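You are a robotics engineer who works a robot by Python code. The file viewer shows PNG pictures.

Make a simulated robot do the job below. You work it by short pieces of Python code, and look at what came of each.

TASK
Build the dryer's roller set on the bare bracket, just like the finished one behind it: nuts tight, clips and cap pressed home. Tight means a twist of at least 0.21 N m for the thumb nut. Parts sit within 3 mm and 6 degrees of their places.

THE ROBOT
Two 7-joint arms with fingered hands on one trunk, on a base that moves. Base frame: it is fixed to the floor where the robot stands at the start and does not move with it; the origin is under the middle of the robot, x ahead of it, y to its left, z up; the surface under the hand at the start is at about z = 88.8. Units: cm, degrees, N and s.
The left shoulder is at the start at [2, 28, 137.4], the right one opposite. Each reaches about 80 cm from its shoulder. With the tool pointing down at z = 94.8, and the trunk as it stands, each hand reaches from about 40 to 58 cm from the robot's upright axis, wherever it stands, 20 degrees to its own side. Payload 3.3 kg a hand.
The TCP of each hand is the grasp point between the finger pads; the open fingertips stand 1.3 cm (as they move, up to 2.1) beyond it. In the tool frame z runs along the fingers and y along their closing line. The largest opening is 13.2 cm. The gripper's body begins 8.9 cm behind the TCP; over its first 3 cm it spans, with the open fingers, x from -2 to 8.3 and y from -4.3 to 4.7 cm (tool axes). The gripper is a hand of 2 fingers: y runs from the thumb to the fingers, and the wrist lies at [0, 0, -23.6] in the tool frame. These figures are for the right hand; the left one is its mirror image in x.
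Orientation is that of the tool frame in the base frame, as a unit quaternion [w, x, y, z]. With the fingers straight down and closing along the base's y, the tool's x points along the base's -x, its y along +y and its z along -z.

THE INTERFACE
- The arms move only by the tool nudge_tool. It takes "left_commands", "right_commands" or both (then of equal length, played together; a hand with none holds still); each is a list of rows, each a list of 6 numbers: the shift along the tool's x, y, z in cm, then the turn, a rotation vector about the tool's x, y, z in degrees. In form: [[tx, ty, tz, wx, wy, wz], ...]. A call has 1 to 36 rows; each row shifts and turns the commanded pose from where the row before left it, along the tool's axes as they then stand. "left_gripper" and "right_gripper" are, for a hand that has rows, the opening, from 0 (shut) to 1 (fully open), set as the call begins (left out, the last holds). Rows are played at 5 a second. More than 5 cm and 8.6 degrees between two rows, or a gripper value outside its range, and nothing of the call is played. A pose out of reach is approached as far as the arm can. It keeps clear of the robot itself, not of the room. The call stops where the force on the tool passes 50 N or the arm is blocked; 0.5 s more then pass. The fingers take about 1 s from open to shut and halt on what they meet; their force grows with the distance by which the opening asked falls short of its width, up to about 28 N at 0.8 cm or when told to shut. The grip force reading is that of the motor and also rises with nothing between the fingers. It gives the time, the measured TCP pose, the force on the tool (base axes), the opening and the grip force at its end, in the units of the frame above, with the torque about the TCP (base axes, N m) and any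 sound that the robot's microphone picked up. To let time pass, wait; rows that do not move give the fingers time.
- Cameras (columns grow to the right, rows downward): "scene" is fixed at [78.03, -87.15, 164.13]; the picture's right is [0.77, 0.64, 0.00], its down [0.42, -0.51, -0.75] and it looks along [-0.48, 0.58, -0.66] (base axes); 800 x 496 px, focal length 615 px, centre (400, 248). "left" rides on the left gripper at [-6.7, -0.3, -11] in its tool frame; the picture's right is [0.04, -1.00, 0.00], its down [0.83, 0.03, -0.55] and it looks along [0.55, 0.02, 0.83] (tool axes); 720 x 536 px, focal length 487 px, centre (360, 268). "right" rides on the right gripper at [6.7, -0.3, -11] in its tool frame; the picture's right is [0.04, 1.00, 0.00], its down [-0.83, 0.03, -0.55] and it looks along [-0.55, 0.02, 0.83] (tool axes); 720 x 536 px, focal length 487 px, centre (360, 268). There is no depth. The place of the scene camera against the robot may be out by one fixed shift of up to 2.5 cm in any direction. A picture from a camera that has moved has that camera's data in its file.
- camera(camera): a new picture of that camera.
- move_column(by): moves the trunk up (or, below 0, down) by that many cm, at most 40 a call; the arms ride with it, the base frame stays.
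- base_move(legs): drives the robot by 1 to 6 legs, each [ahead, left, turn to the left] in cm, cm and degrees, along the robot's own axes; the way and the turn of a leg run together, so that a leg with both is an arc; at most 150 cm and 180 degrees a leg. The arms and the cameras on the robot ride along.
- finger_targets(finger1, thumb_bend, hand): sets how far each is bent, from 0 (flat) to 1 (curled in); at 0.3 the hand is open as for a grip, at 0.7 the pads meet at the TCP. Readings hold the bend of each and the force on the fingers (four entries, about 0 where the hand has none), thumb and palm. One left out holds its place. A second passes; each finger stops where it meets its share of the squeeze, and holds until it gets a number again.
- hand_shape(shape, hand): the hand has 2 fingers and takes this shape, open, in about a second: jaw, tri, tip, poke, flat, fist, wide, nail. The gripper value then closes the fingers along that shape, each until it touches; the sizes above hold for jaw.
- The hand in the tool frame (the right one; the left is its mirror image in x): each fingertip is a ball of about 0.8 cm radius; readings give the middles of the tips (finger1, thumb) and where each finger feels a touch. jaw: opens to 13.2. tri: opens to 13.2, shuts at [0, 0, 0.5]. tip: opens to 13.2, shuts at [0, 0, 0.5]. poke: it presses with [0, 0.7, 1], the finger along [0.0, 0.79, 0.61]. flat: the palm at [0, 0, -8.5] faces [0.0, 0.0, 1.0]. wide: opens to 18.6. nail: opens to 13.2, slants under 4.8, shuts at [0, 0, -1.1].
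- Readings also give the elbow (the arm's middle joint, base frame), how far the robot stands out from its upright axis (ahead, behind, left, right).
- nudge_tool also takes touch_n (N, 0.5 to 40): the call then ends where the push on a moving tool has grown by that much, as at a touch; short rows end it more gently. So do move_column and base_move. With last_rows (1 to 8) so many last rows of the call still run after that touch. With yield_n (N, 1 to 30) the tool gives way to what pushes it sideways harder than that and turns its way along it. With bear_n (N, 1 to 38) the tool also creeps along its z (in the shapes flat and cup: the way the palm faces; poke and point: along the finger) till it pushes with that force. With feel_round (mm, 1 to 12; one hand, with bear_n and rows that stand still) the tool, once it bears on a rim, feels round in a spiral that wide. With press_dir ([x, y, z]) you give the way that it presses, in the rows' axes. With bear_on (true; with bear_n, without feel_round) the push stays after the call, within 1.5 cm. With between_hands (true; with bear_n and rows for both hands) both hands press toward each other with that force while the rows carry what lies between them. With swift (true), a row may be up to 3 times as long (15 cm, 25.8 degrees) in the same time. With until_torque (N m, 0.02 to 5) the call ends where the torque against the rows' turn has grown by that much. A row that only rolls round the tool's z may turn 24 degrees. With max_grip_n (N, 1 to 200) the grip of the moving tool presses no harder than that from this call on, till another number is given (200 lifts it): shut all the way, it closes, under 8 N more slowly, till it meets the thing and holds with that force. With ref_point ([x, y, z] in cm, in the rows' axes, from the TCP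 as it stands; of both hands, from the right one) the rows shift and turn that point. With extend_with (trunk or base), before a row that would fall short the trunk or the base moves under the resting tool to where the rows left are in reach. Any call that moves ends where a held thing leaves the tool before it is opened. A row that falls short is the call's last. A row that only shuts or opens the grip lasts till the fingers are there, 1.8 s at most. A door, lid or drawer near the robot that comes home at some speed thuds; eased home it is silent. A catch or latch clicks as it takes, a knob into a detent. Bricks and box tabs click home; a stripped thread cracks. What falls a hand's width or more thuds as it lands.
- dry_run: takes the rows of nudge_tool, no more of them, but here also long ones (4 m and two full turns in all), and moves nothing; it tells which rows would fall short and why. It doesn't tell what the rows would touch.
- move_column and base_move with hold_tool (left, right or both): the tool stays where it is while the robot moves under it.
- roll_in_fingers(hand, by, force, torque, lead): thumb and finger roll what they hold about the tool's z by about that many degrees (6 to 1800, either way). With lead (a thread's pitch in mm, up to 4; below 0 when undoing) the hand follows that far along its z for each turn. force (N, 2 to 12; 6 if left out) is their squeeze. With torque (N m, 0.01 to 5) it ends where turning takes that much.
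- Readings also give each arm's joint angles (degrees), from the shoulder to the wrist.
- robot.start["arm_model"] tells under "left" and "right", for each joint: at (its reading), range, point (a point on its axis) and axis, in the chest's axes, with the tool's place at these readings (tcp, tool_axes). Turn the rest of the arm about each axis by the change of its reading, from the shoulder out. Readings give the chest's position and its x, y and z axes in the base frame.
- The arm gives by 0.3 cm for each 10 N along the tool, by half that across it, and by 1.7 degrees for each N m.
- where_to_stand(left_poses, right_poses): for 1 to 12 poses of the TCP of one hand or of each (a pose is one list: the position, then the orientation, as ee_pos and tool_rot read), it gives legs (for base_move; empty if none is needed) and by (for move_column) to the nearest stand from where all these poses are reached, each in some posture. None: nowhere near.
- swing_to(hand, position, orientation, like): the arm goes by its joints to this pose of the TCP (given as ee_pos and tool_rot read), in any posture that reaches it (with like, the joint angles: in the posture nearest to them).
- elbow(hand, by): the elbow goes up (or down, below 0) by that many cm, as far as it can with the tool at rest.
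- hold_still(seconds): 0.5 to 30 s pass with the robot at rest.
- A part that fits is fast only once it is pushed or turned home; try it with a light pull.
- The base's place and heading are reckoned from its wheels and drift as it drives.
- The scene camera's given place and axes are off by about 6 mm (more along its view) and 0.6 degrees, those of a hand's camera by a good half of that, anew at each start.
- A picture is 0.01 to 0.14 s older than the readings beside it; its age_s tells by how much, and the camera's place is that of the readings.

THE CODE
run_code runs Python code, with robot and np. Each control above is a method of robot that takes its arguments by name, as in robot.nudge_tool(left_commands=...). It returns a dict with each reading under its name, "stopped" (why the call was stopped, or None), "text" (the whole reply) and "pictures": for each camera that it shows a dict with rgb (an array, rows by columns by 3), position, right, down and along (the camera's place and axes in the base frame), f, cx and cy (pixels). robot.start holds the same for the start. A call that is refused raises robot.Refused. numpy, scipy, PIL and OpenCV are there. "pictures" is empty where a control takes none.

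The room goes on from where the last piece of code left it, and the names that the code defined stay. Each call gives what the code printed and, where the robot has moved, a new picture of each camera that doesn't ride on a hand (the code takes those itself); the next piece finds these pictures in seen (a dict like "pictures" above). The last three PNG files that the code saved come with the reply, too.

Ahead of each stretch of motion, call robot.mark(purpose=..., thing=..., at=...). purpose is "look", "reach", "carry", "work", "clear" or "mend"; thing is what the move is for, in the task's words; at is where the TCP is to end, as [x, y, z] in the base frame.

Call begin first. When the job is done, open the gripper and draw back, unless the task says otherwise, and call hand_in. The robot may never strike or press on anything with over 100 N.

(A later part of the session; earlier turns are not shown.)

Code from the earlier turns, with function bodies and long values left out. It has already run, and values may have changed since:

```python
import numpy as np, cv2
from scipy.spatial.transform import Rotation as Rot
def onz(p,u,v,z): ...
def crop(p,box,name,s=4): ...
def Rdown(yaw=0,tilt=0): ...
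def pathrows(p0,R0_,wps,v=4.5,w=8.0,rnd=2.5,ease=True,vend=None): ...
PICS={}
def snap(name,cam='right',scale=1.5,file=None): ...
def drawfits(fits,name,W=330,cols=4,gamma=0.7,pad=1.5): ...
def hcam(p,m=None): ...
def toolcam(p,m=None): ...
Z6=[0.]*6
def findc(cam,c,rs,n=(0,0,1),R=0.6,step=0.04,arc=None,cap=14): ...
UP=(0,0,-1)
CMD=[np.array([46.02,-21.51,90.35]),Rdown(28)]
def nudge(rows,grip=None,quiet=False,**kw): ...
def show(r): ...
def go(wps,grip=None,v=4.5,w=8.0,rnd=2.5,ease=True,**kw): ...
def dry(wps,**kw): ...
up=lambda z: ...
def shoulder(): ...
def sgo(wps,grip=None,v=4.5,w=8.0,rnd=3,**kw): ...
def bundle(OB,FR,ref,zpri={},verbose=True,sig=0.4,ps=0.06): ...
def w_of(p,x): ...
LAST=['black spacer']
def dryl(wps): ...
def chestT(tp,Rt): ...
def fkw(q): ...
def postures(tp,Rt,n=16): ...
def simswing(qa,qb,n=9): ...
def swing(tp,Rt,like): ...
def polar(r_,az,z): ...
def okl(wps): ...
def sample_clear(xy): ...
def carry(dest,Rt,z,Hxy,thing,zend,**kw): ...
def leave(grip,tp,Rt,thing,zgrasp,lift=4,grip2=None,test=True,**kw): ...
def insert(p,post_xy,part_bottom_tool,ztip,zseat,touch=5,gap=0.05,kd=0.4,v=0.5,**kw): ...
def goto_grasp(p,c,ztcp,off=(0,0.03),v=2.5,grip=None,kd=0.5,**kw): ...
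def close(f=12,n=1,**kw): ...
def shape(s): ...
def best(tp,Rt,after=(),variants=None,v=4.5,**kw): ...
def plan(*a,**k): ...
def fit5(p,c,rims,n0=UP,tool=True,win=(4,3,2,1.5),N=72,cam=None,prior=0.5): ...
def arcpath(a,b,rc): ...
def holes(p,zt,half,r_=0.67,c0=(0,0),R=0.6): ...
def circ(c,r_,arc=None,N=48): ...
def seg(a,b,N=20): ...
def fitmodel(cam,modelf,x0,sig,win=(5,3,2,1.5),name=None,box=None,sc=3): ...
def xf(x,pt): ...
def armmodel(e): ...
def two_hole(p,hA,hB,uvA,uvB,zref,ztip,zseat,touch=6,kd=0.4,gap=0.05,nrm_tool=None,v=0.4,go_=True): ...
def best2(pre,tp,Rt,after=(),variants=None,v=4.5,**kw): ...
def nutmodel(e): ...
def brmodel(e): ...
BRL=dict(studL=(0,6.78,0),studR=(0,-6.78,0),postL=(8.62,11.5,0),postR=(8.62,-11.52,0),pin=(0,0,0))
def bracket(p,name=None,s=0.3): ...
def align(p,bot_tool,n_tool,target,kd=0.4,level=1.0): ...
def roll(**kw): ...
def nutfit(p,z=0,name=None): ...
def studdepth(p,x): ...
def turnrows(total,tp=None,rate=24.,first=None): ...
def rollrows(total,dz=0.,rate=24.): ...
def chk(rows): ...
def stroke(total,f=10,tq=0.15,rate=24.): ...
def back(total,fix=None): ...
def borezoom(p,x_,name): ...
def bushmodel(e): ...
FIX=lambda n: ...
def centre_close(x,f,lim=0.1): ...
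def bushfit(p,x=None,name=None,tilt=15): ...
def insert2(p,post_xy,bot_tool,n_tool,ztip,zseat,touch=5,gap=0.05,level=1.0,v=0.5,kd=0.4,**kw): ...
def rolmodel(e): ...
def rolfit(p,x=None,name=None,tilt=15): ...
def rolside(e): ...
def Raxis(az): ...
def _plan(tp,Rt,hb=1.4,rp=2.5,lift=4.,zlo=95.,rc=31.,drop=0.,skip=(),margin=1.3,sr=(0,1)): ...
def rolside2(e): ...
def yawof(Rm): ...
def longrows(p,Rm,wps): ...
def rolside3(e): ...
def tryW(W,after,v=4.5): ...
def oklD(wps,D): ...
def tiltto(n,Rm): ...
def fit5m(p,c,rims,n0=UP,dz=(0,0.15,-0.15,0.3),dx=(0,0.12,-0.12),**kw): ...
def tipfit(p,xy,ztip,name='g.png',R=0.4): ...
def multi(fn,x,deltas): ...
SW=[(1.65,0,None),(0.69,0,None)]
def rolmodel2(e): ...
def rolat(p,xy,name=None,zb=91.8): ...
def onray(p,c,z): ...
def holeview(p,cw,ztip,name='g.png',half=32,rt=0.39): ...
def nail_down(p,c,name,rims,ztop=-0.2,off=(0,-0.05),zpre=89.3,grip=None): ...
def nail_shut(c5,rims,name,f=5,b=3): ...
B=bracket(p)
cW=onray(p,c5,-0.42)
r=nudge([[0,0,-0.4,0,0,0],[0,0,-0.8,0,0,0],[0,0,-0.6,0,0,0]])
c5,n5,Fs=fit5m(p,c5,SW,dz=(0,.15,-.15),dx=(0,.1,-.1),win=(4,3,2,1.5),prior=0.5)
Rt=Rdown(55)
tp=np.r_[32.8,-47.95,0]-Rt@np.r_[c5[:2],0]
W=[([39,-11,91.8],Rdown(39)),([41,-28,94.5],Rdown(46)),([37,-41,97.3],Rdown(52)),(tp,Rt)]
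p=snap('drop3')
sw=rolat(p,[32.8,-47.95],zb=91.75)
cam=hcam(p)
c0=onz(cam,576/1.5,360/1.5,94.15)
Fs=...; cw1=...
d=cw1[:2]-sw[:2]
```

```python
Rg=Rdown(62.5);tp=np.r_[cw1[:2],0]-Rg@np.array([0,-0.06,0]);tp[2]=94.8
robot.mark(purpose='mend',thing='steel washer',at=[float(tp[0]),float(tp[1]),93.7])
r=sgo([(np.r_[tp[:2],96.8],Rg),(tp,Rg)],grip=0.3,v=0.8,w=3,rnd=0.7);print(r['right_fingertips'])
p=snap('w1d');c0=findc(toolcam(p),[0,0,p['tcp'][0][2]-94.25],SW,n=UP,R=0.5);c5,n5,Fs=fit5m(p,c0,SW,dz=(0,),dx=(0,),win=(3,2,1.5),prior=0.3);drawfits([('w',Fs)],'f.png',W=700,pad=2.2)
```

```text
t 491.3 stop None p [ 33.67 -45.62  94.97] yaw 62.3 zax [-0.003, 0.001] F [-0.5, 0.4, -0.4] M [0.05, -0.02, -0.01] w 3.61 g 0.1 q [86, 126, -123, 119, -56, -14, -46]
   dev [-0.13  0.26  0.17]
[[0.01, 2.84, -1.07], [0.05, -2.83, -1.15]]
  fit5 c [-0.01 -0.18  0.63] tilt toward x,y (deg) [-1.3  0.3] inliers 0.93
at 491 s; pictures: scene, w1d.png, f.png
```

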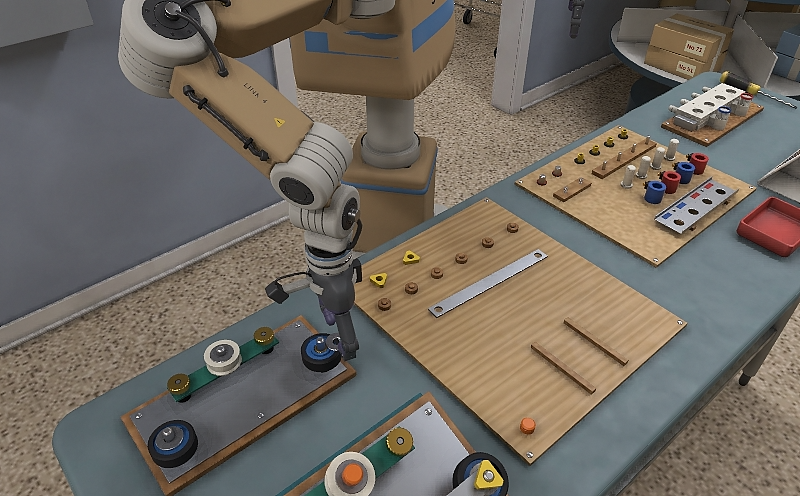

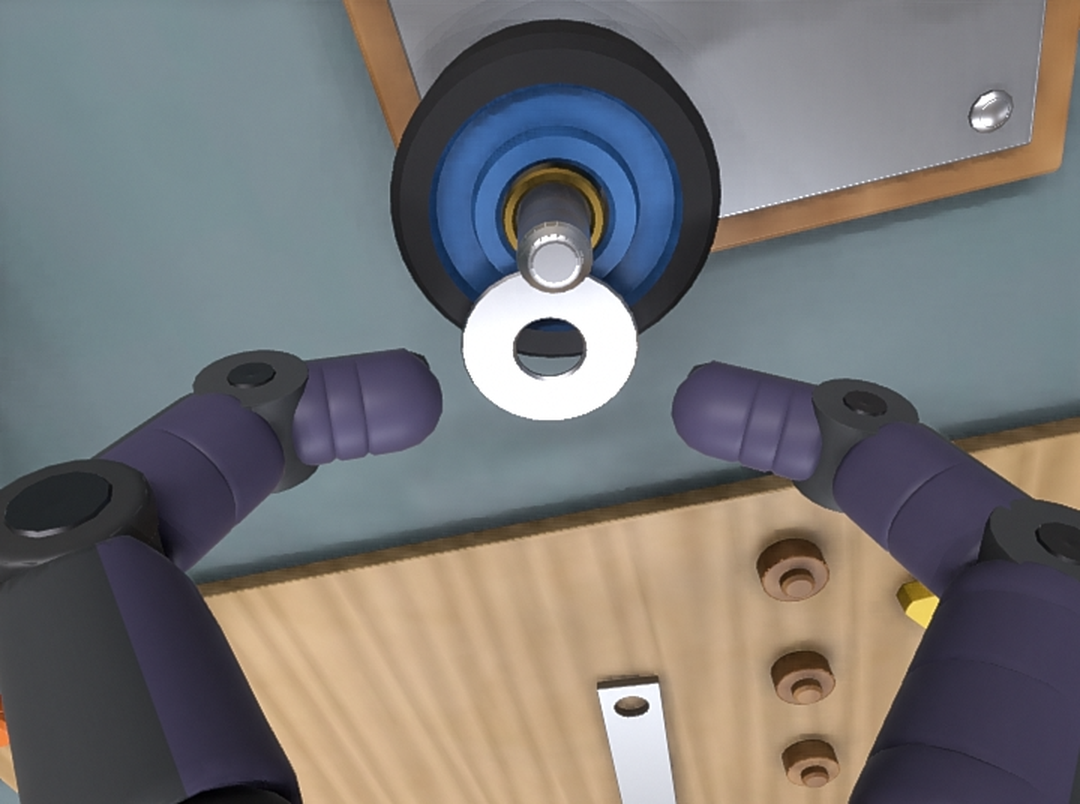

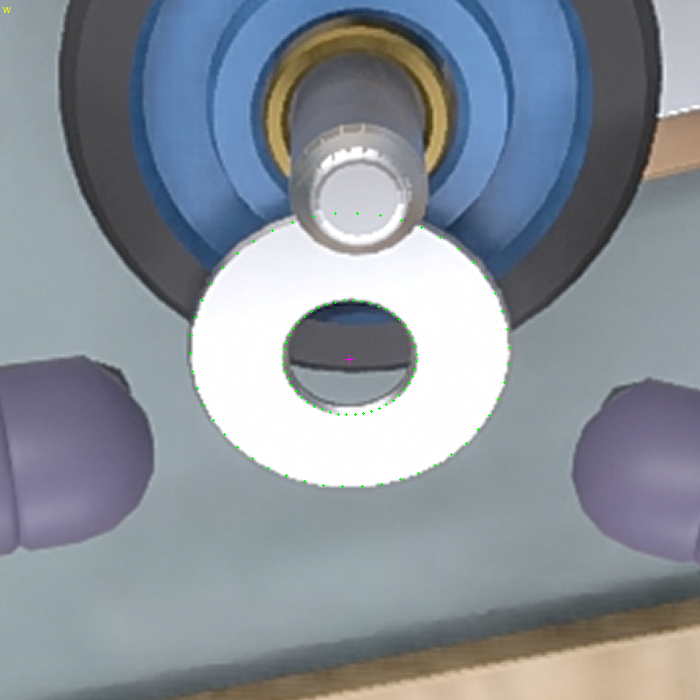

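```python
r=nudge([[0,-0.05,0.35,0,0,0],[0,0,0.35,0,0,0],[0,0,0.3,0,0,0],[0,0,0.2,0,0,0],[0,0,0.1,0,0,0]],touch_n=2)
p=snap('w1f');c0=findc(toolcam(p),[0,0,-0.62],SW,n=UP,R=0.5);c5,n5,Fs=fit5m(p,c0,SW,dz=(0,.12,-.12),dx=(0,),win=(3,2,1.5),prior=0.5);print(r['right_fingertips'],r['right_finger forces'])
```

```text
t 492.5 stop None p [ 33.72 -45.7   93.69] yaw 62.4 zax [-0.003, 0.001] F [-0.8, -0.6, -0.2] M [-0.04, -0.03, 0.03] w 3.61 g 0.0 q [87, 125, -126, 117, -54, -15, -47]
   dev [-0.09  0.14  0.15]
  fit5 c [ 0.03 -0.16 -0.56] tilt toward x,y (deg) [-1.4  0.4] inliers 0.90
[[0.01, 2.84, -1.07], [0.05, -2.83, -1.15]] [0.0, 0.0, 0.1, 0.2, 0.0, 0.0]
at 492 s; pictures: scene, w1f.png
```

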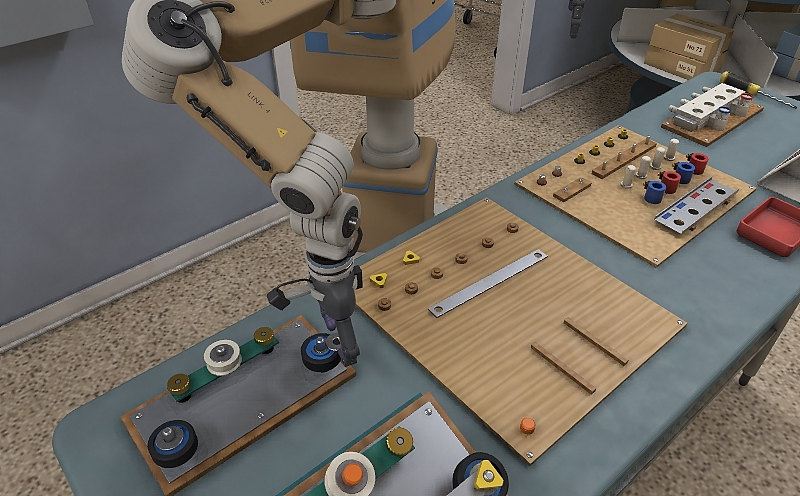

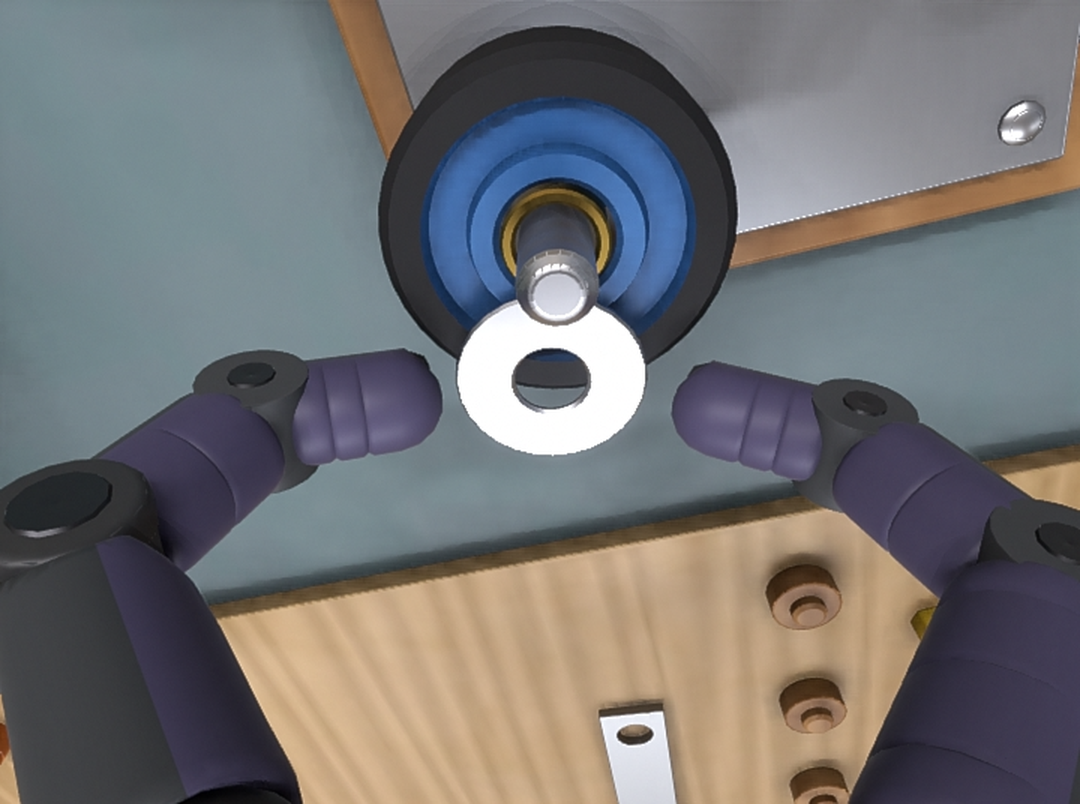

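```python
r=nudge([[0.02,0,0.14,0,0,0],Z6,Z6,Z6],grip=0,max_grip_n=5)
if r['right_grasp_force']<3.5: r=nudge([Z6]*2)
p=snap('w1i');c5,n5,Fs=fit5m(p,c5,SW,dz=(0,.12,-.12),dx=(0,.1,-.1),win=(4,3,2,1.5),prior=0.5);print(r['right_fingertips'],r['right_finger forces']);drawfits([('w',Fs)],'f.png',W=700,pad=2)
```

```text
t 493.6 stop None p [ 33.58 -45.79  93.42] yaw 62.4 zax [-0.003, 0.001] F [1.0, 0.1, 0.2] M [-0.01, 0.0, -0.03] w 2.97 g 3.1 q [87, 125, -127, 117, -53, -15, -48]
   dev [-0.2   0.03 -0.02]
t 494.1 stop None p [ 33.58 -45.79  93.42] yaw 62.3 zax [-0.003, 0.001] F [0.7, 0.6, 1.2] M [-0.01, -0.02, 0.01] w 2.95 g 3.0 q [87, 125, -127, 117, -53, -15, -48]
   dev [-0.15  0.02 -0.01]
  fit5 c [ 0.09 -0.12 -0.79] tilt toward x,y (deg) [-1.4  0.2] inliers 0.91
[[0.02, 2.25, -1.08], [0.03, -2.38, -1.27]] [1.8, 0.0, 0.1, 0.0, 1.9, 0.1]
at 494 s; pictures: scene, w1i.png, f.png
```

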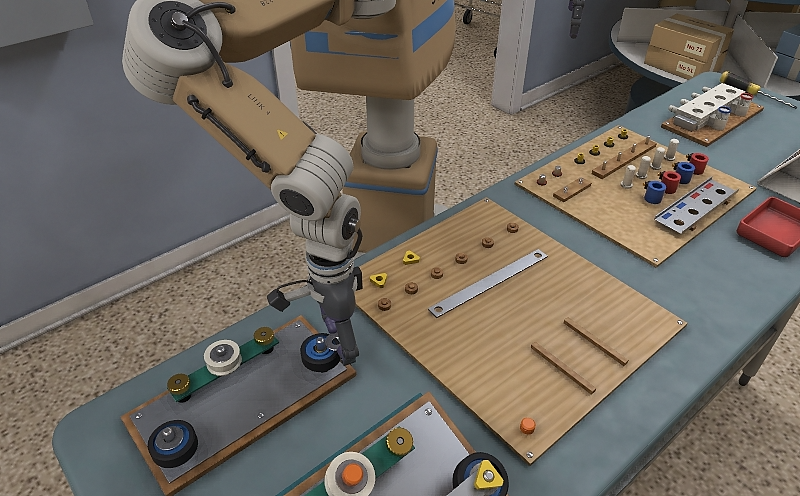

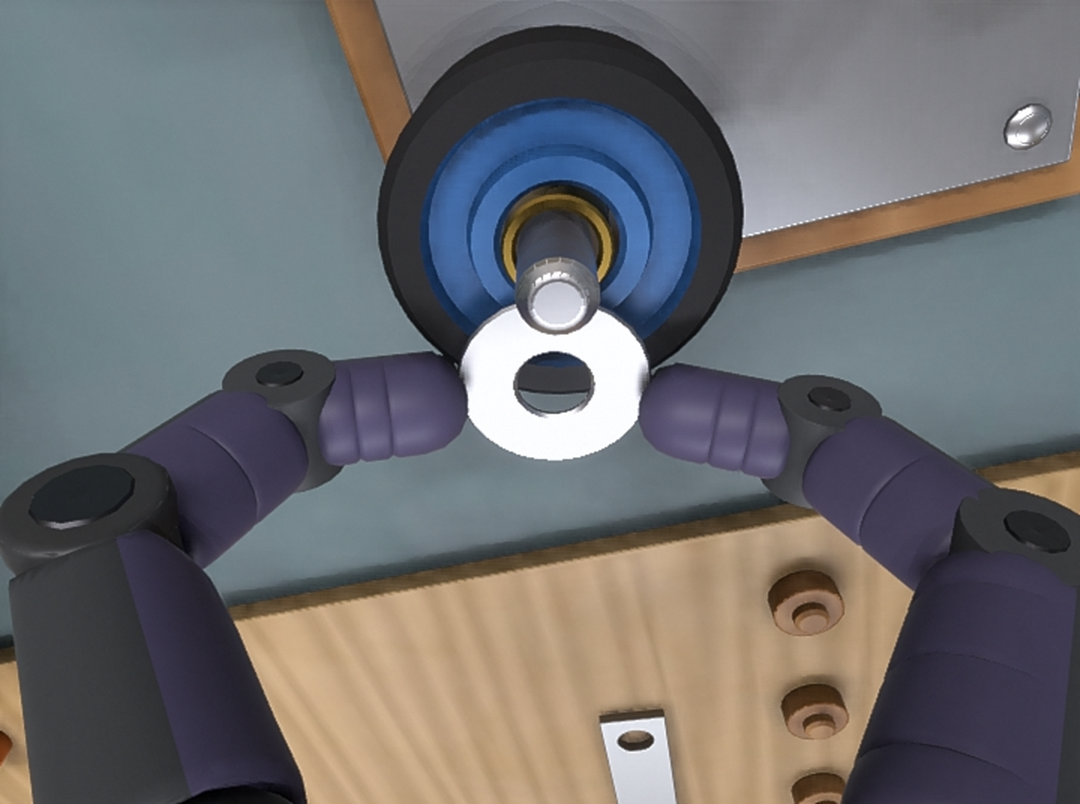

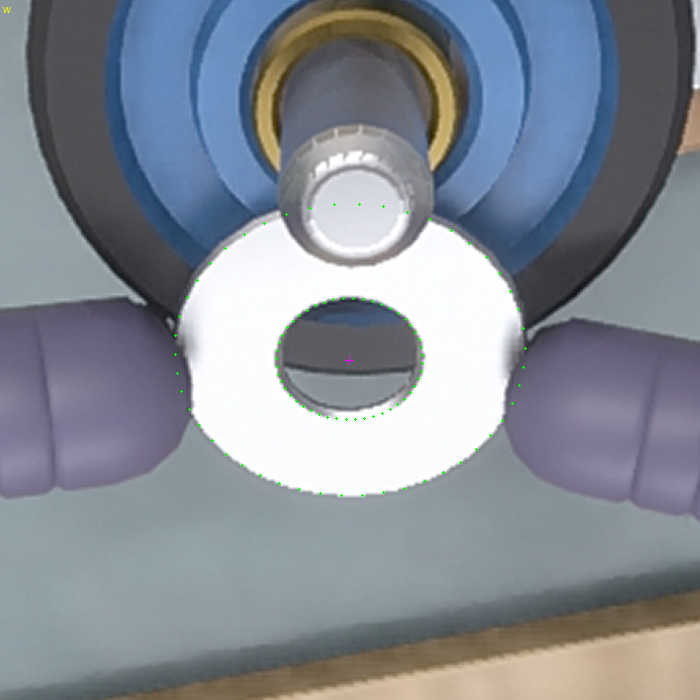

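```python
r=nudge([[0,0,-0.1,0,0,0],[-0.02,0,-0.1,0,0,0],[-0.02,0,-0.1,0,0,0],[-0.03,0,-0.15,0,0,0],[-0.03,0,-0.3,0,0,0],[0,0,-0.6,0,0,0],[0,0,-0.7,0,0,0],[0,0,-0.5,0,0,0]])
p=snap('w1j');c5,n5,Fs=fit5m(p,c5,SW,dz=(0,.12,.25),dx=(0,.1,-.1),win=(4,3,2,1.5),prior=0.5);print(r['right_fingertips'],r['right_finger forces']);drawfits([('w',Fs)],'f.png',W=700,pad=2)
sw=rolat(p,[32.7,-48.05],zb=91.8)
```

```text
t 496.0 stop None p [ 33.6  -45.75  96.14] yaw 62.3 zax [-0.002, -0.001] F [-0.4, -0.4, -0.2] M [-0.01, -0.03, 0.0] w 2.68 g 3.2 q [83, 127, -119, 121, -58, -13, -45]
   dev [-0.14 -0.03  0.16]
  fit5 c [ 0.17 -0.12 -0.5 ] tilt toward x,y (deg) [-1.2 -0.5] inliers 0.85
[[-0.03, 2.08, -1.16], [-0.05, -2.19, -1.04]] [1.7, 0.0, 0.0, 0.0, 1.7, 0.1]
  model [ 2.58 -0.21  4.24  0.14  0.11  0.  ] inliers 0.80
  sleeve top [ 32.57 -48.13  94.17]
at 496 s; pictures: scene, w1j.png, f.png
```

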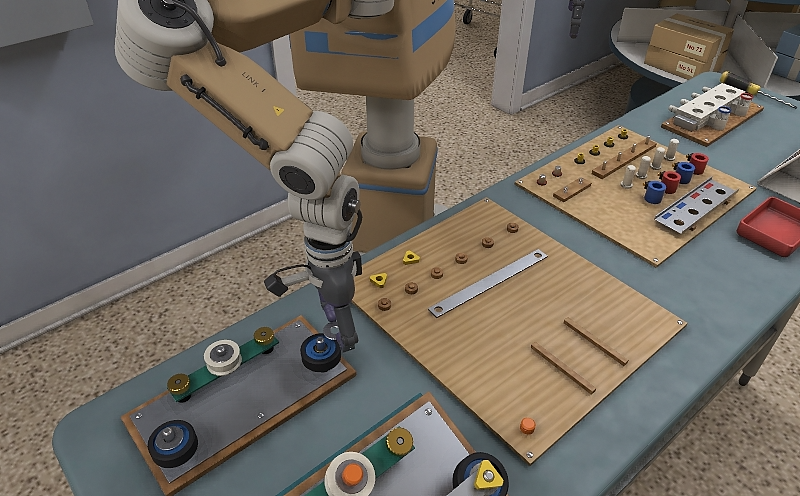

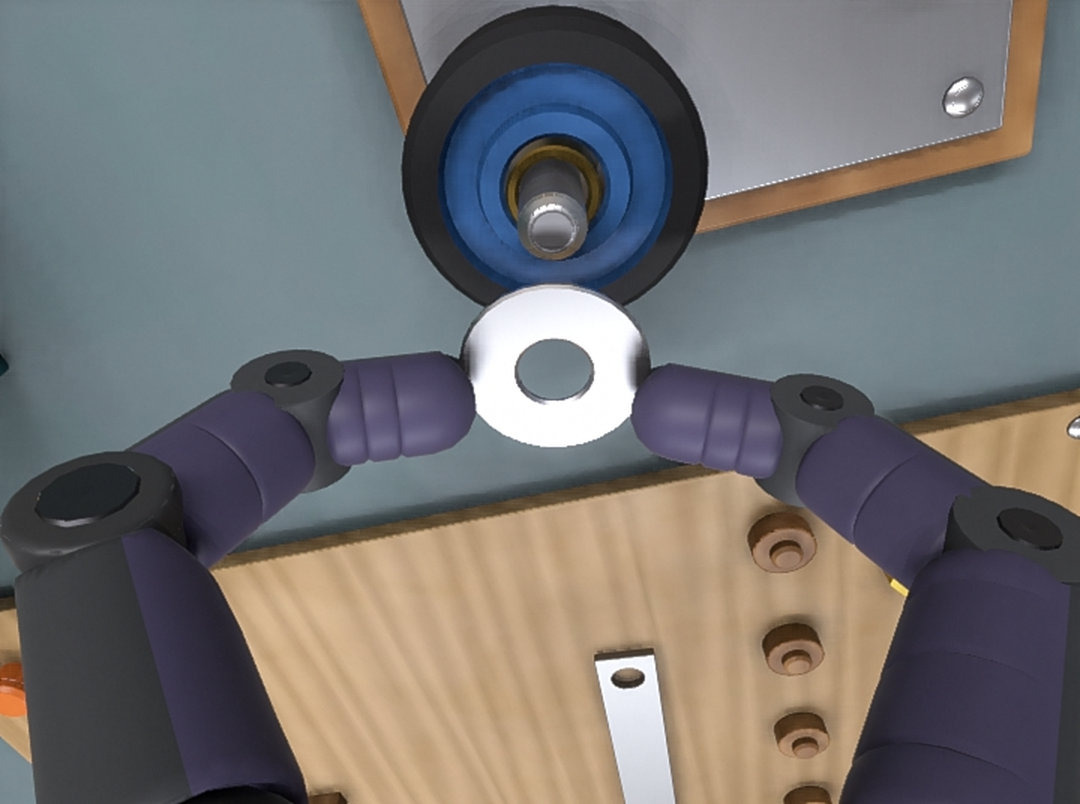

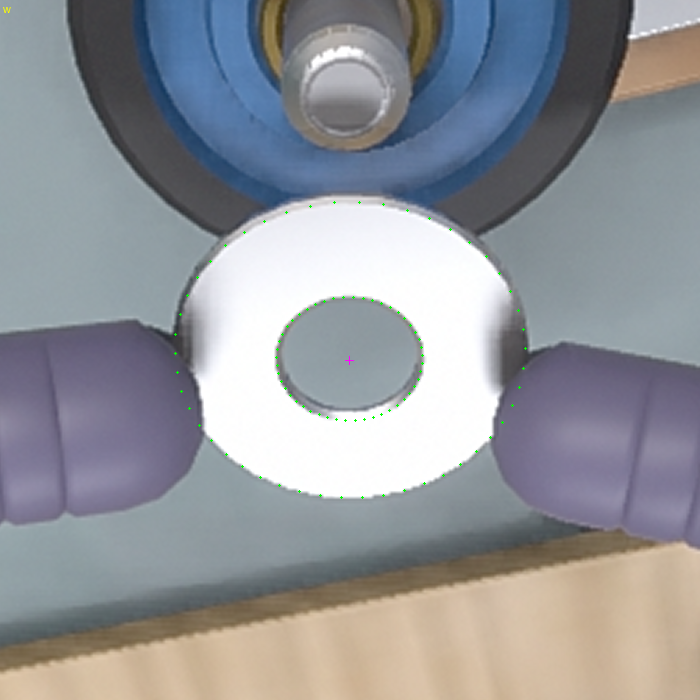

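```python
tw=onz(hcam(p),552/1.5,231/1.5,95.85);print(tw);cW=onray(p,c5,-0.47)
a,Rn=align(p,cW+[0,0,0.2],UP,[tw[0],tw[1],96.3],level=0)
robot.mark(purpose='mend',thing='steel washer',at=[float(a[0]),float(a[1]),94.1])
r=go([(a,None)],v=0.8);assert r['stopped'] is None
p=snap('pL11',scale=0);c5,n5,Fs=fit5m(p,cW,SW,dz=(0,-.15),dx=(0,.1,-.1),win=(4,3,2,1.5),prior=0.2);cW=onray(p,c5,-0.47);print(cW,'washer',w_of(p,cW+[0,0,0.2]))
hv=holeview(p,cW,95.83)
```

```text
[ 32.68 -48.06  95.85]
  align shift [-0.95 -2.12 -0.11] turn [ 0. -0.  0.]
t 497.4 stop None p [ 32.71 -47.85  96.01] yaw 62.3 zax [-0.003, 0.001] F [-0.1, 0.9, 0.1] M [0.01, 0.02, 0.0] w 2.52 g 2.7 q [85, 129, -120, 117, -57, -12, -51]
   dev [-0.01  0.    0.05]
  fit5 c [ 0.15 -0.12 -0.39] tilt toward x,y (deg) [-1.1  1.4] inliers 0.85
[ 0.19 -0.12 -0.47] washer [ 32.73 -48.08  96.28]
expected tip at [396.23 246.21]
at 497 s; pictures: scene, g.png
```

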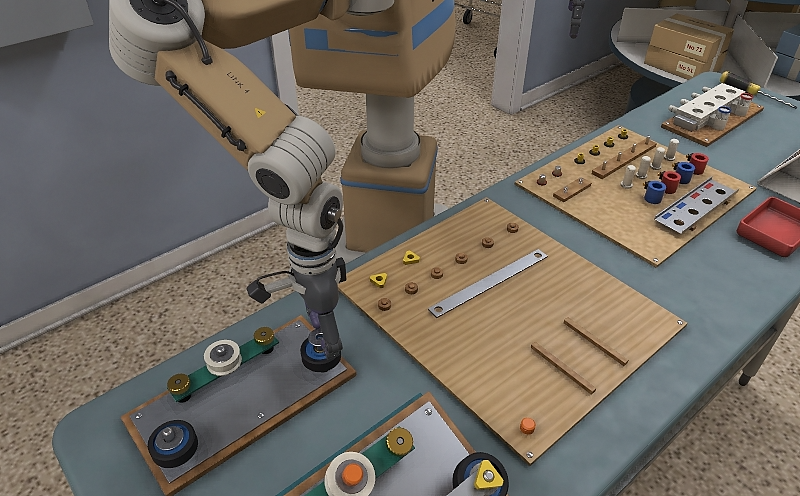

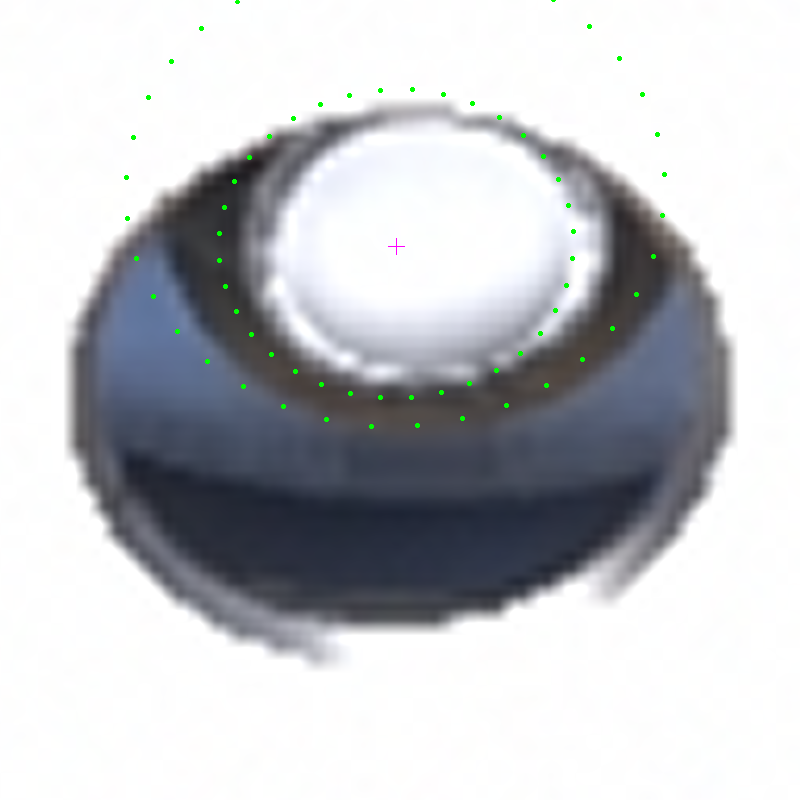

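```python
tw=hv(424,243);b=w_of(p,cW+[0,0,0.2]);d=np.r_[tw[:2]-b[:2],0];print(tw,d)
a=CMD[0]+d*0.7
W=[(a-[0,0,0.1],None),(a-[0,0,b[2]-94.38],None)]
r=nudge(pathrows(CMD[0],CMD[1],W,v=0.25,rnd=0.05,ease=False),touch_n=3)
p=snap('pL12');print(w_of(p,cW+[0,0,0.2]),r['right_fingertips'])
```

```text
[ 32.67 -48.06  95.83] [-0.06  0.02  0.  ]
t 499.3 stop None p [ 32.63 -47.74  94.03] yaw 62.3 zax [-0.002, -0.001] F [-1.4, 1.2, 0.0] M [0.02, -0.03, -0.03] w 2.51 g 3.2 q [87, 128, -126, 114, -53, -13, -53]
   dev [-0.05  0.1  -0.04]
[ 32.65 -47.97  94.3 ] [[0.04, 1.97, -1.03], [-0.03, -2.18, -1.18]]
at 499 s; pictures: scene, pL12.png
```

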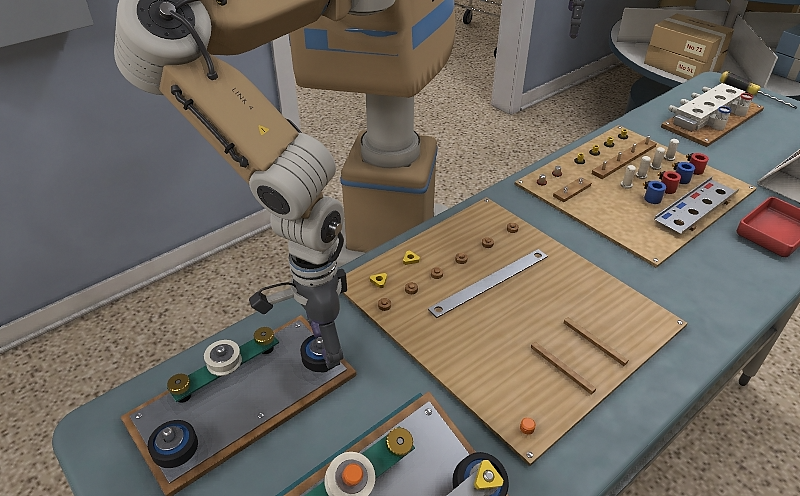

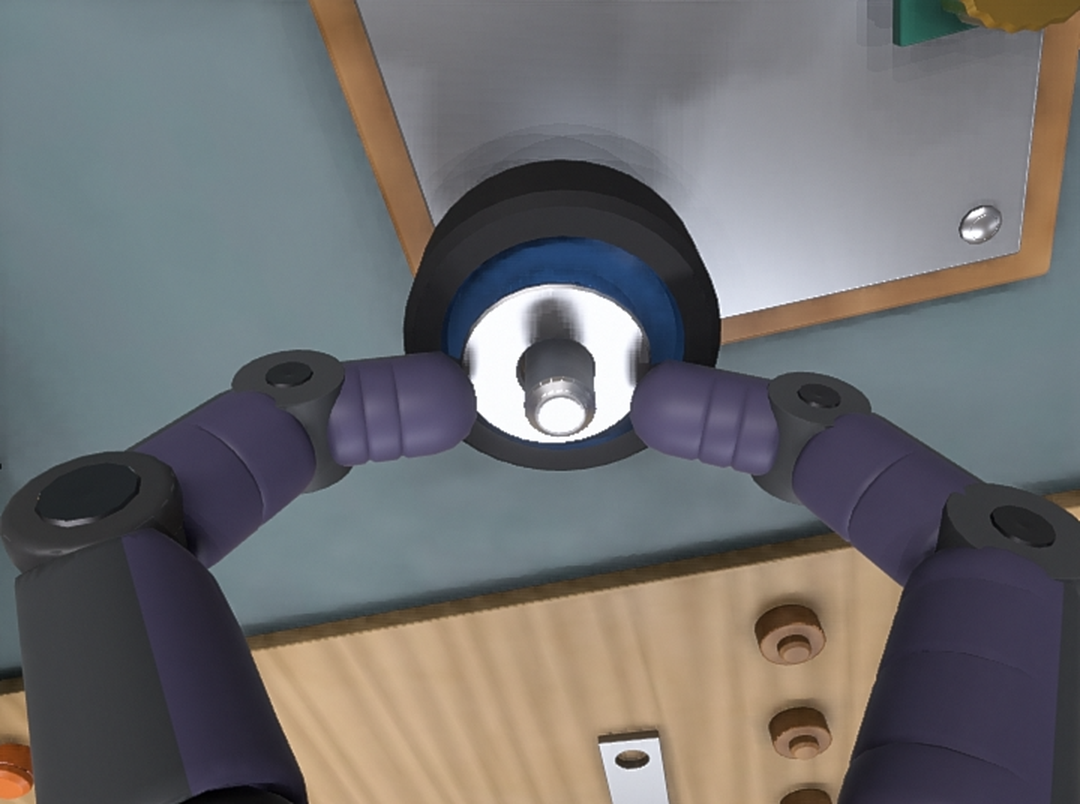

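```python
c=(np.array([38.97,-27.47])+np.array([45.09,-5.21]))/2;Rg=Rdown(74.6)
W=[(up(96.8),None),([37.5,-38,96.8],Rdown(66)),([41,-24,93.5],Rdown(72)),(np.r_[c,91.6],Rg)]
t=okl(W+[(np.r_[c,88.5],None),(np.r_[c,92],None),([41,-25,98],Rdown(76)),([36,-45,98],Rdown(78)),([30.5,-59.3,97],Rdown(79)),([30.5,-59.3,94],None)]);print(t,shoulder());assert t=='ok'
robot.mark(purpose='clear',thing='steel washer',at=[float(a) for a in up(96.8)])
nudge([Z6],0.30,quiet=True)
p=snap('pL13')
robot.mark(purpose='reach',thing='steel strip',at=[float(c[0]),float(c[1]),88.5]);LAST[0]='steel strip'
r=sgo(W,rnd=2.5);print(r['right_fingertips'])
p=snap('strh')
```

```text
ok [ 19.53 -22.57 137.74]
t 503.1 stop None p [ 42.18 -16.34  91.77] yaw 74.6 zax [-0.003, 0.0] F [-0.5, -0.2, -0.4] M [0.01, -0.04, 0.02] w 3.72 g 0.0 q [83, 53, -123, 123, -58, -23, 18]
   dev [0.15 0.   0.17]
[[0.06, 2.86, -1.02], [-0.05, -2.89, -1.16]]
at 503 s; pictures: scene, pL13.png, strh.png
```

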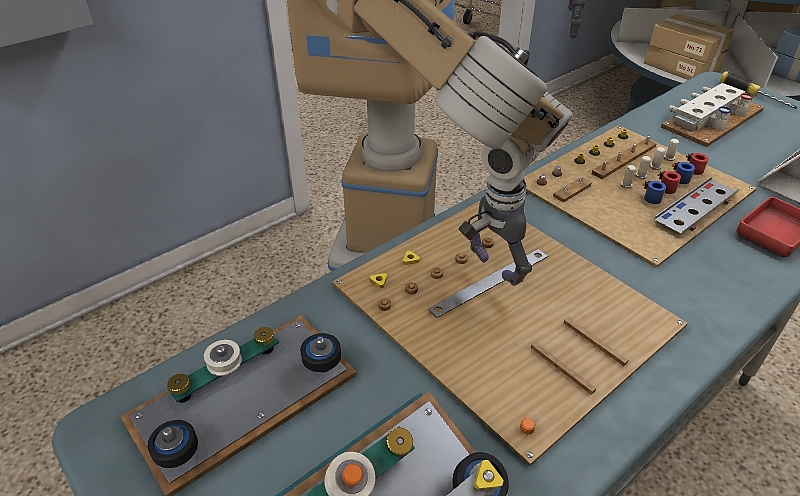

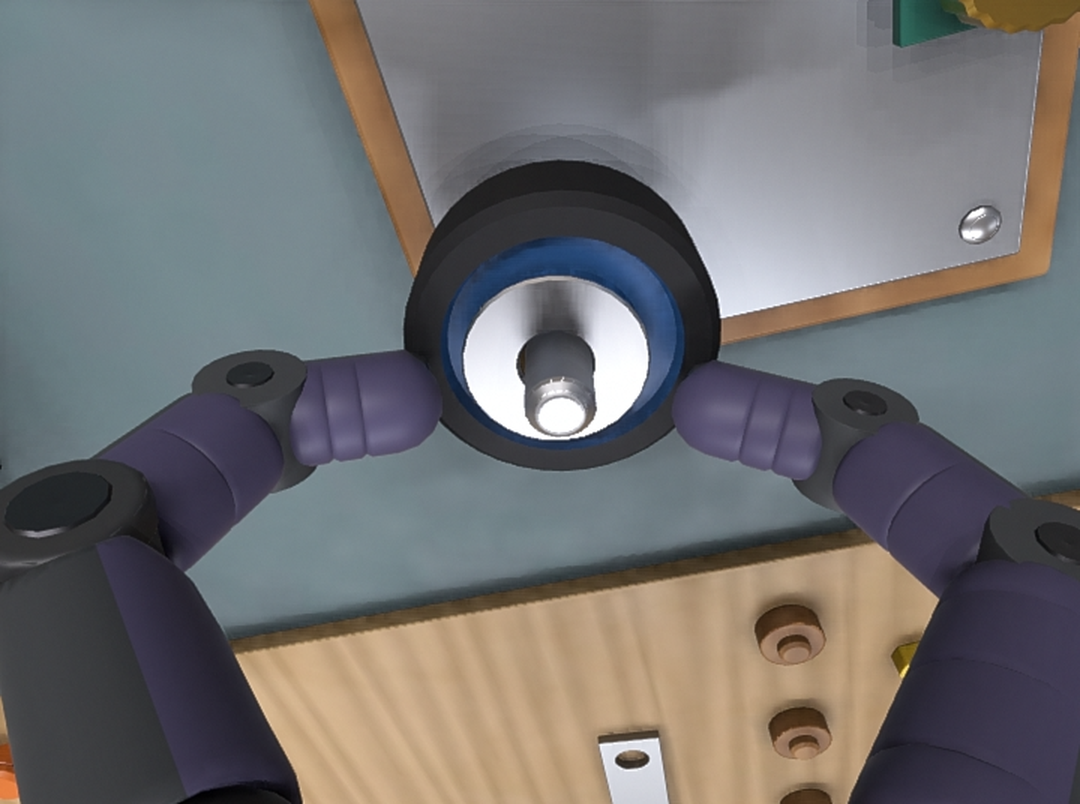

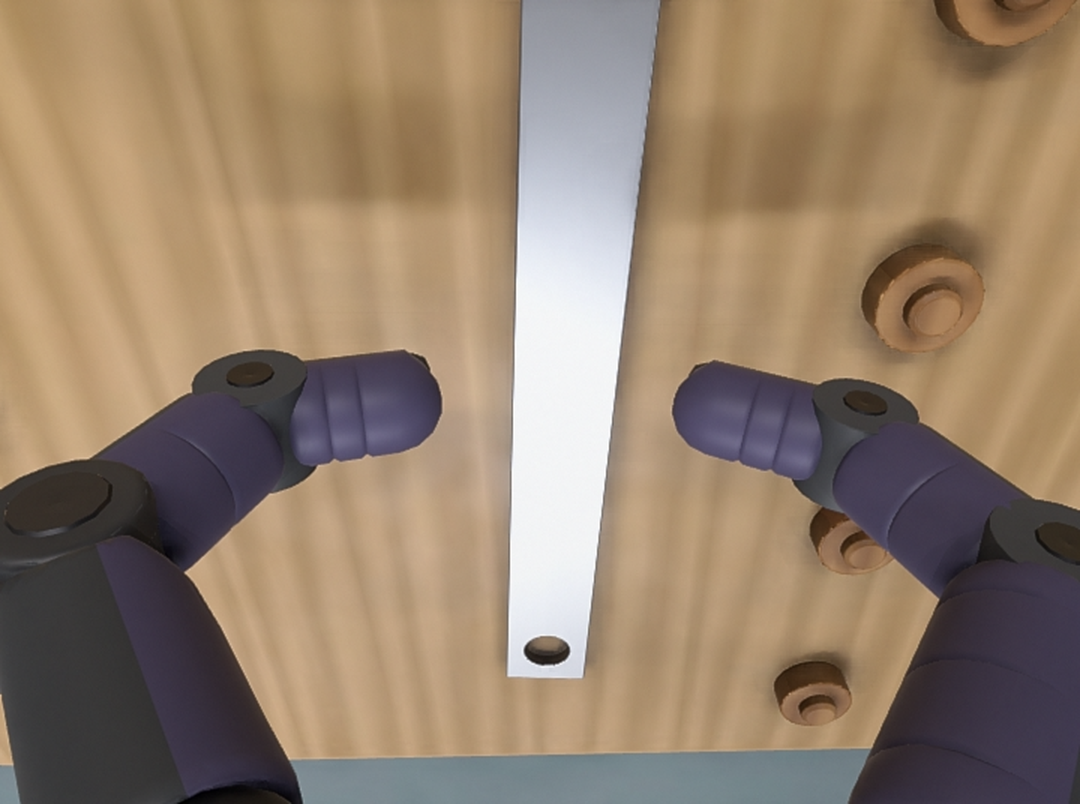

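```python
HS=11.52
def stripmodel(e,near=False):   # origin: middle of the top face; x toward the camera side; z down
    hw,hl,rh,hs=e
    L=[seg([-hl,hw,0],[hl,hw,0],70),seg([-hl,-hw,0],[hl,-hw,0],70),seg([-hl,-hw,0],[-hl,hw,0],14),circ([-hs,0,0],rh,N=36)]
    if near: L+=[seg([hl,-hw,0],[hl,hw,0],14),circ([hs,0,0],rh,N=36)]
    return L
rv=np.degrees(Rot.from_matrix(Rdown(74.6)).as_rotvec())
for k in ('strh','red2h','red3h','red2h2','pulh'):
    cam=hcam(PICS[k]);print(k,end='')
    x=fitmodel(cam,stripmodel,[*c,89.05,*rv,1.3,13,0.72,HS],[.4,.4,.03,.3,.3,.3,.2,.5,.2,.001],win=(8,5,3,2,1.5),name='f.png' if k=='strh' else None);print('   far hole',xf(x,[-HS,0,0]),'dir %.2f'%yawof(Rot.from_rotvec(np.radians(x[3:6])).as_matrix()))
print(np.linalg.norm(np.array(BRL['postL'])-np.array(BRL['postR'])))
```

```text
strh  model [  41.92  -16.21   89.05  109.17 -143.13   -0.      1.17   12.83    0.69   11.52] inliers 0.79
   far hole [44.97 -5.1  89.05] dir 74.67
red2h  model [  42.    -16.18   89.05  109.03 -143.4    -0.06    1.18   12.82    0.69   11.52] inliers 0.54
   far hole [45.08 -5.08 89.08] dir 74.49
red3h  model [  41.97  -16.11   89.05  109.03 -143.32   -0.04    1.19   12.83    0.69   11.52] inliers 0.79
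   far hole [45.04 -5.01 89.07] dir 74.52
red2h2  model [  41.9   -16.57   89.05  109.06 -143.02    0.06    1.21   12.81    0.67   11.52] inliers 0.81
   far hole [44.95 -5.46 89.02] dir 74.65
pulh  model [  41.93  -16.31   89.05  109.07 -143.17    0.02    1.18   12.8     0.69   11.52] inliers 0.41
   far hole [44.99 -5.2  89.05] dir 74.60
23.02
at 503 s; pictures: f.png
```

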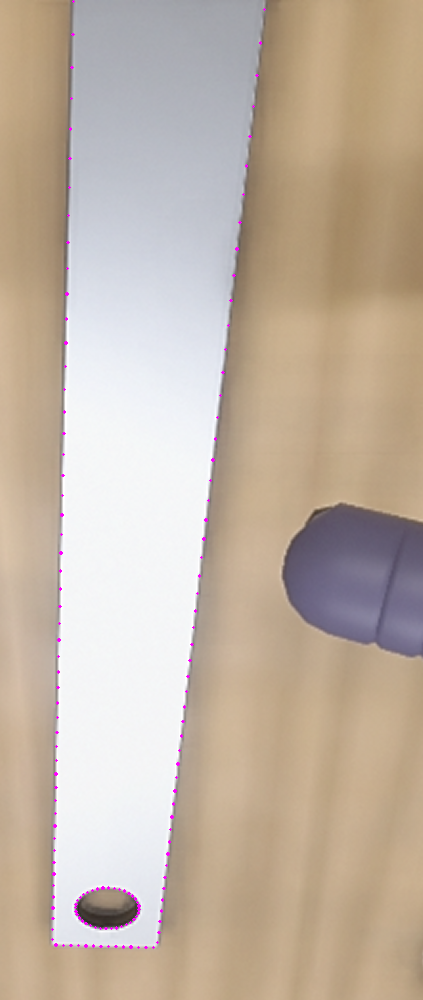

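```python
STR=[1.18,12.82,0.69,HS]
def stripfit(p,x,name=None,sz=0.3,st=5):
    f=lambda x,name=None:fitmodel(toolcam(p),stripmodel,[*x[:6],*STR],[.6,.5,sz,st,st,3]+[.001]*4,win=(6,4,3,2,1.5),name=name)
    x=multi(f,x[:6],[(a,b,0,0,t_) for a in(0,.3,-.3) for b in(0,) for t_ in(0,1.5,-1.5)])
    if name: f(x,name)
    return x
r=goto_grasp(p,[41.92,-16.21],89.35,off=(0,-0.08),v=0.9,grip=0.235)
p=snap('g',scale=0);xs=stripfit(p,[0,0,p['tcp'][0][2]-89.07,0,0,0],sz=0.1,st=0.3);print(r['right_fingertips'])
r=nudge([[float(xs[0]),float(xs[1]+0.08),0.25,0,0,float(xs[5])],[0,0,0.18,0,0,0]]+[[0,0,0.12,0,0,0]]*6,touch_n=2.5)
print(r['right_fingertips'],r['right_finger forces'])
p=snap('stre');xs=stripfit(p,[0,0,-0.5,0,0,0],sz=0.2,st=0.3)
```

```text
grasp correction [-0.28  0.15 -2.29]
t 504.3 stop None p [ 41.98 -16.18  89.38] yaw 74.6 zax [-0.003, 0.0] F [-0.4, -0.5, 0.0] M [0.0, 0.02, 0.04] w 3.05 g 0.0 q [79, 52, -123, 119, -54, -25, 15]
   dev [0.19 0.01 0.03]
  model [-0.09 -0.04  0.43  0.03 -0.01 -0.05  1.18 12.82  0.69 11.52] inliers 0.79
[[0.02, 2.29, -1.06], [0.02, -2.4, -1.08]]
t 506.1 stop stopped in row 7 (right hand): the force on the tool changed by as much as was asked; the commanded pose now lies on the row's line, as far along as the tool got p [ 41.76 -15.96  88.61] yaw 74.6 zax [-0.003, 0.0] F [0.3, -1.4, 1.1] M [-0.01, 0.0, 0.02] w 3.11 g 0.0 q [77, 51, -123, 118, -53, -26, 14]
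   >> stopped in row 7 (right hand): the force on the tool changed by as much as was asked; the commanded pose now lies on the row's line, as far along as the tool got
   dev [-0.06  0.13  0.4 ]
[[0.02, 2.29, -1.06], [0.02, -2.4, -1.08]] [0.6, 0.1, 0.0, 0.0, 0.9, 0.0]
  model [-0.05 -0.13 -0.45  0.02 -0.02 -0.07  1.18 12.82  0.69 11.52] inliers 0.79
at 506 s; pictures: scene, stre.png
```

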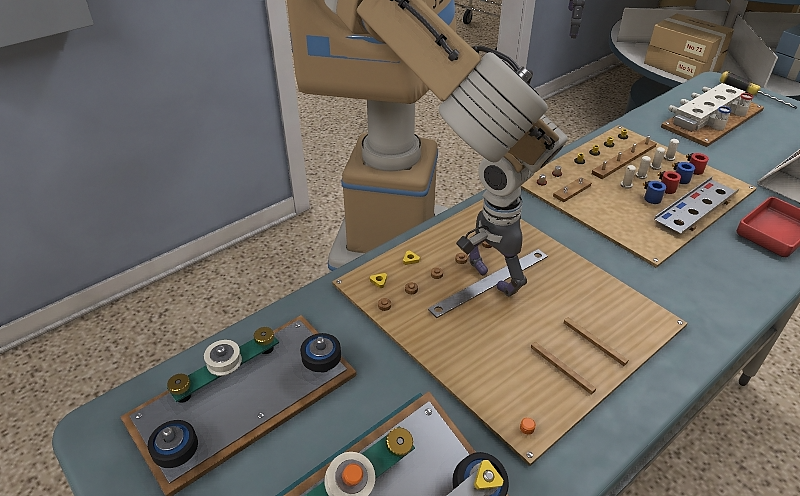

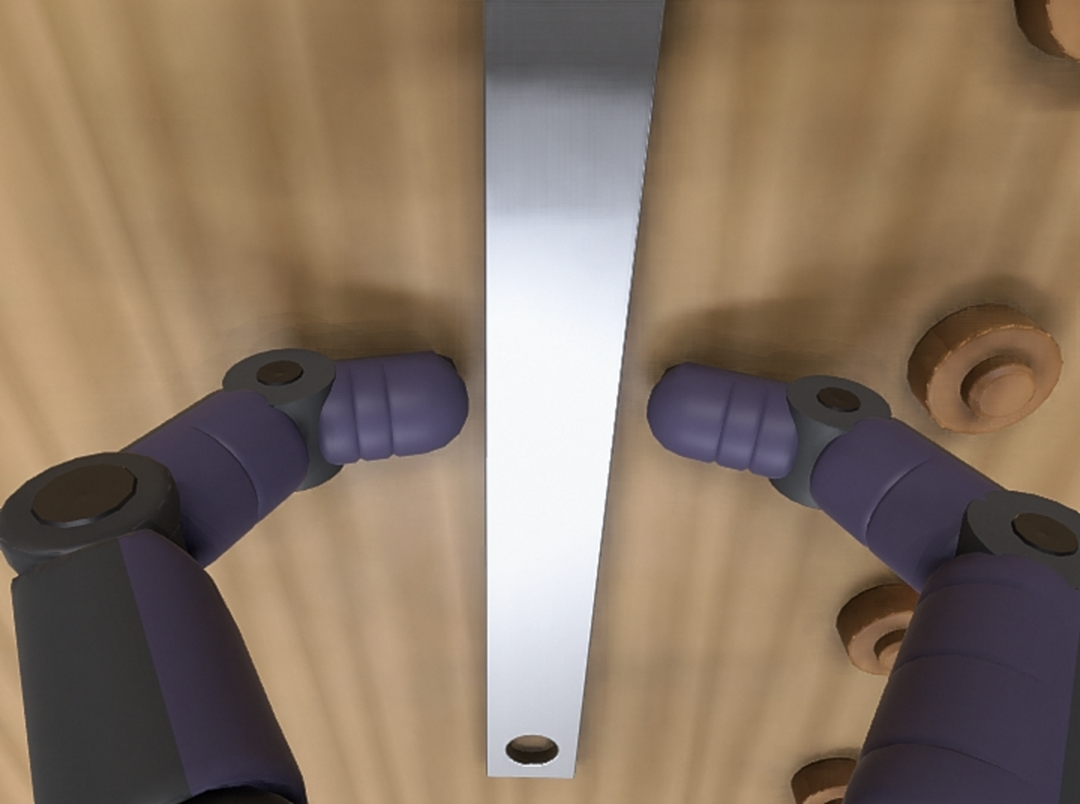

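```python
r=nudge([Z6]*2,bear_n=4)
r=nudge([Z6]*3,grip=0,max_grip_n=10,bear_n=4);print(r['right_fingertips'],r['right_finger forces'])
p=snap('strg',scale=0);xs=stripfit(p,xs,sz=0.3,st=2)
robot.mark(purpose='carry',thing='steel strip',at=[30.5,-59.3,94.2]);LAST[0]='steel strip'
r=nudge([[0,0,-0.3,0,0,0],[0,0,-0.7,0,0,0],[0,0,-0.6,0,0,0]]);print(r['right_fingertips'],r['right_finger forces'])
p=snap('strl');xs=stripfit(p,xs,sz=0.3,st=5)
```

```text
t 507.0 stop None p [ 41.82 -16.13  88.51] yaw 74.6 zax [-0.003, 0.0] F [-0.5, 0.3, 3.7] M [0.0, 0.02, -0.02] w 3.14 g 0.1 q [77, 51, -123, 118, -53, -26, 14]
   dev [ 0.06 -0.17 -0.1 ]
t 508.1 stop None p [ 41.82 -16.14  88.47] yaw 74.6 zax [-0.003, 0.0] F [-0.5, 1.3, 2.8] M [0.0, -0.02, -0.04] w 2.01 g 5.8 q [77, 51, -123, 117, -53, -26, 14]
   dev [ 0.   -0.01 -0.04]
[[0.02, 1.61, -1.12], [-0.06, -1.89, -1.22]] [3.7, 0.0, 0.0, 0.0, 3.5, 0.1]
  model [-0.11 -0.17 -0.52  0.26 -0.06 -0.06  1.18 12.82  0.69 11.52] inliers 0.78
t 509.2 stop None p [ 41.73 -16.2   89.97] yaw 74.6 zax [-0.003, 0.0] F [-0.4, -0.7, -1.4] M [0.02, -0.02, 0.04] w 1.57 g 10.1 q [80, 52, -123, 120, -56, -25, 16]
   dev [-0.09 -0.06 -0.1 ]
[[0.02, 1.53, -1.02], [0.0, -1.84, -1.02]] [7.9, 0.0, 0.0, 0.0, 8.0, 0.0]
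  model [-0.04 -0.18 -0.1   0.64 -4.67 -0.01  1.18 12.82  0.69 11.52] inliers 0.71
at 509 s; pictures: scene, strl.png
```

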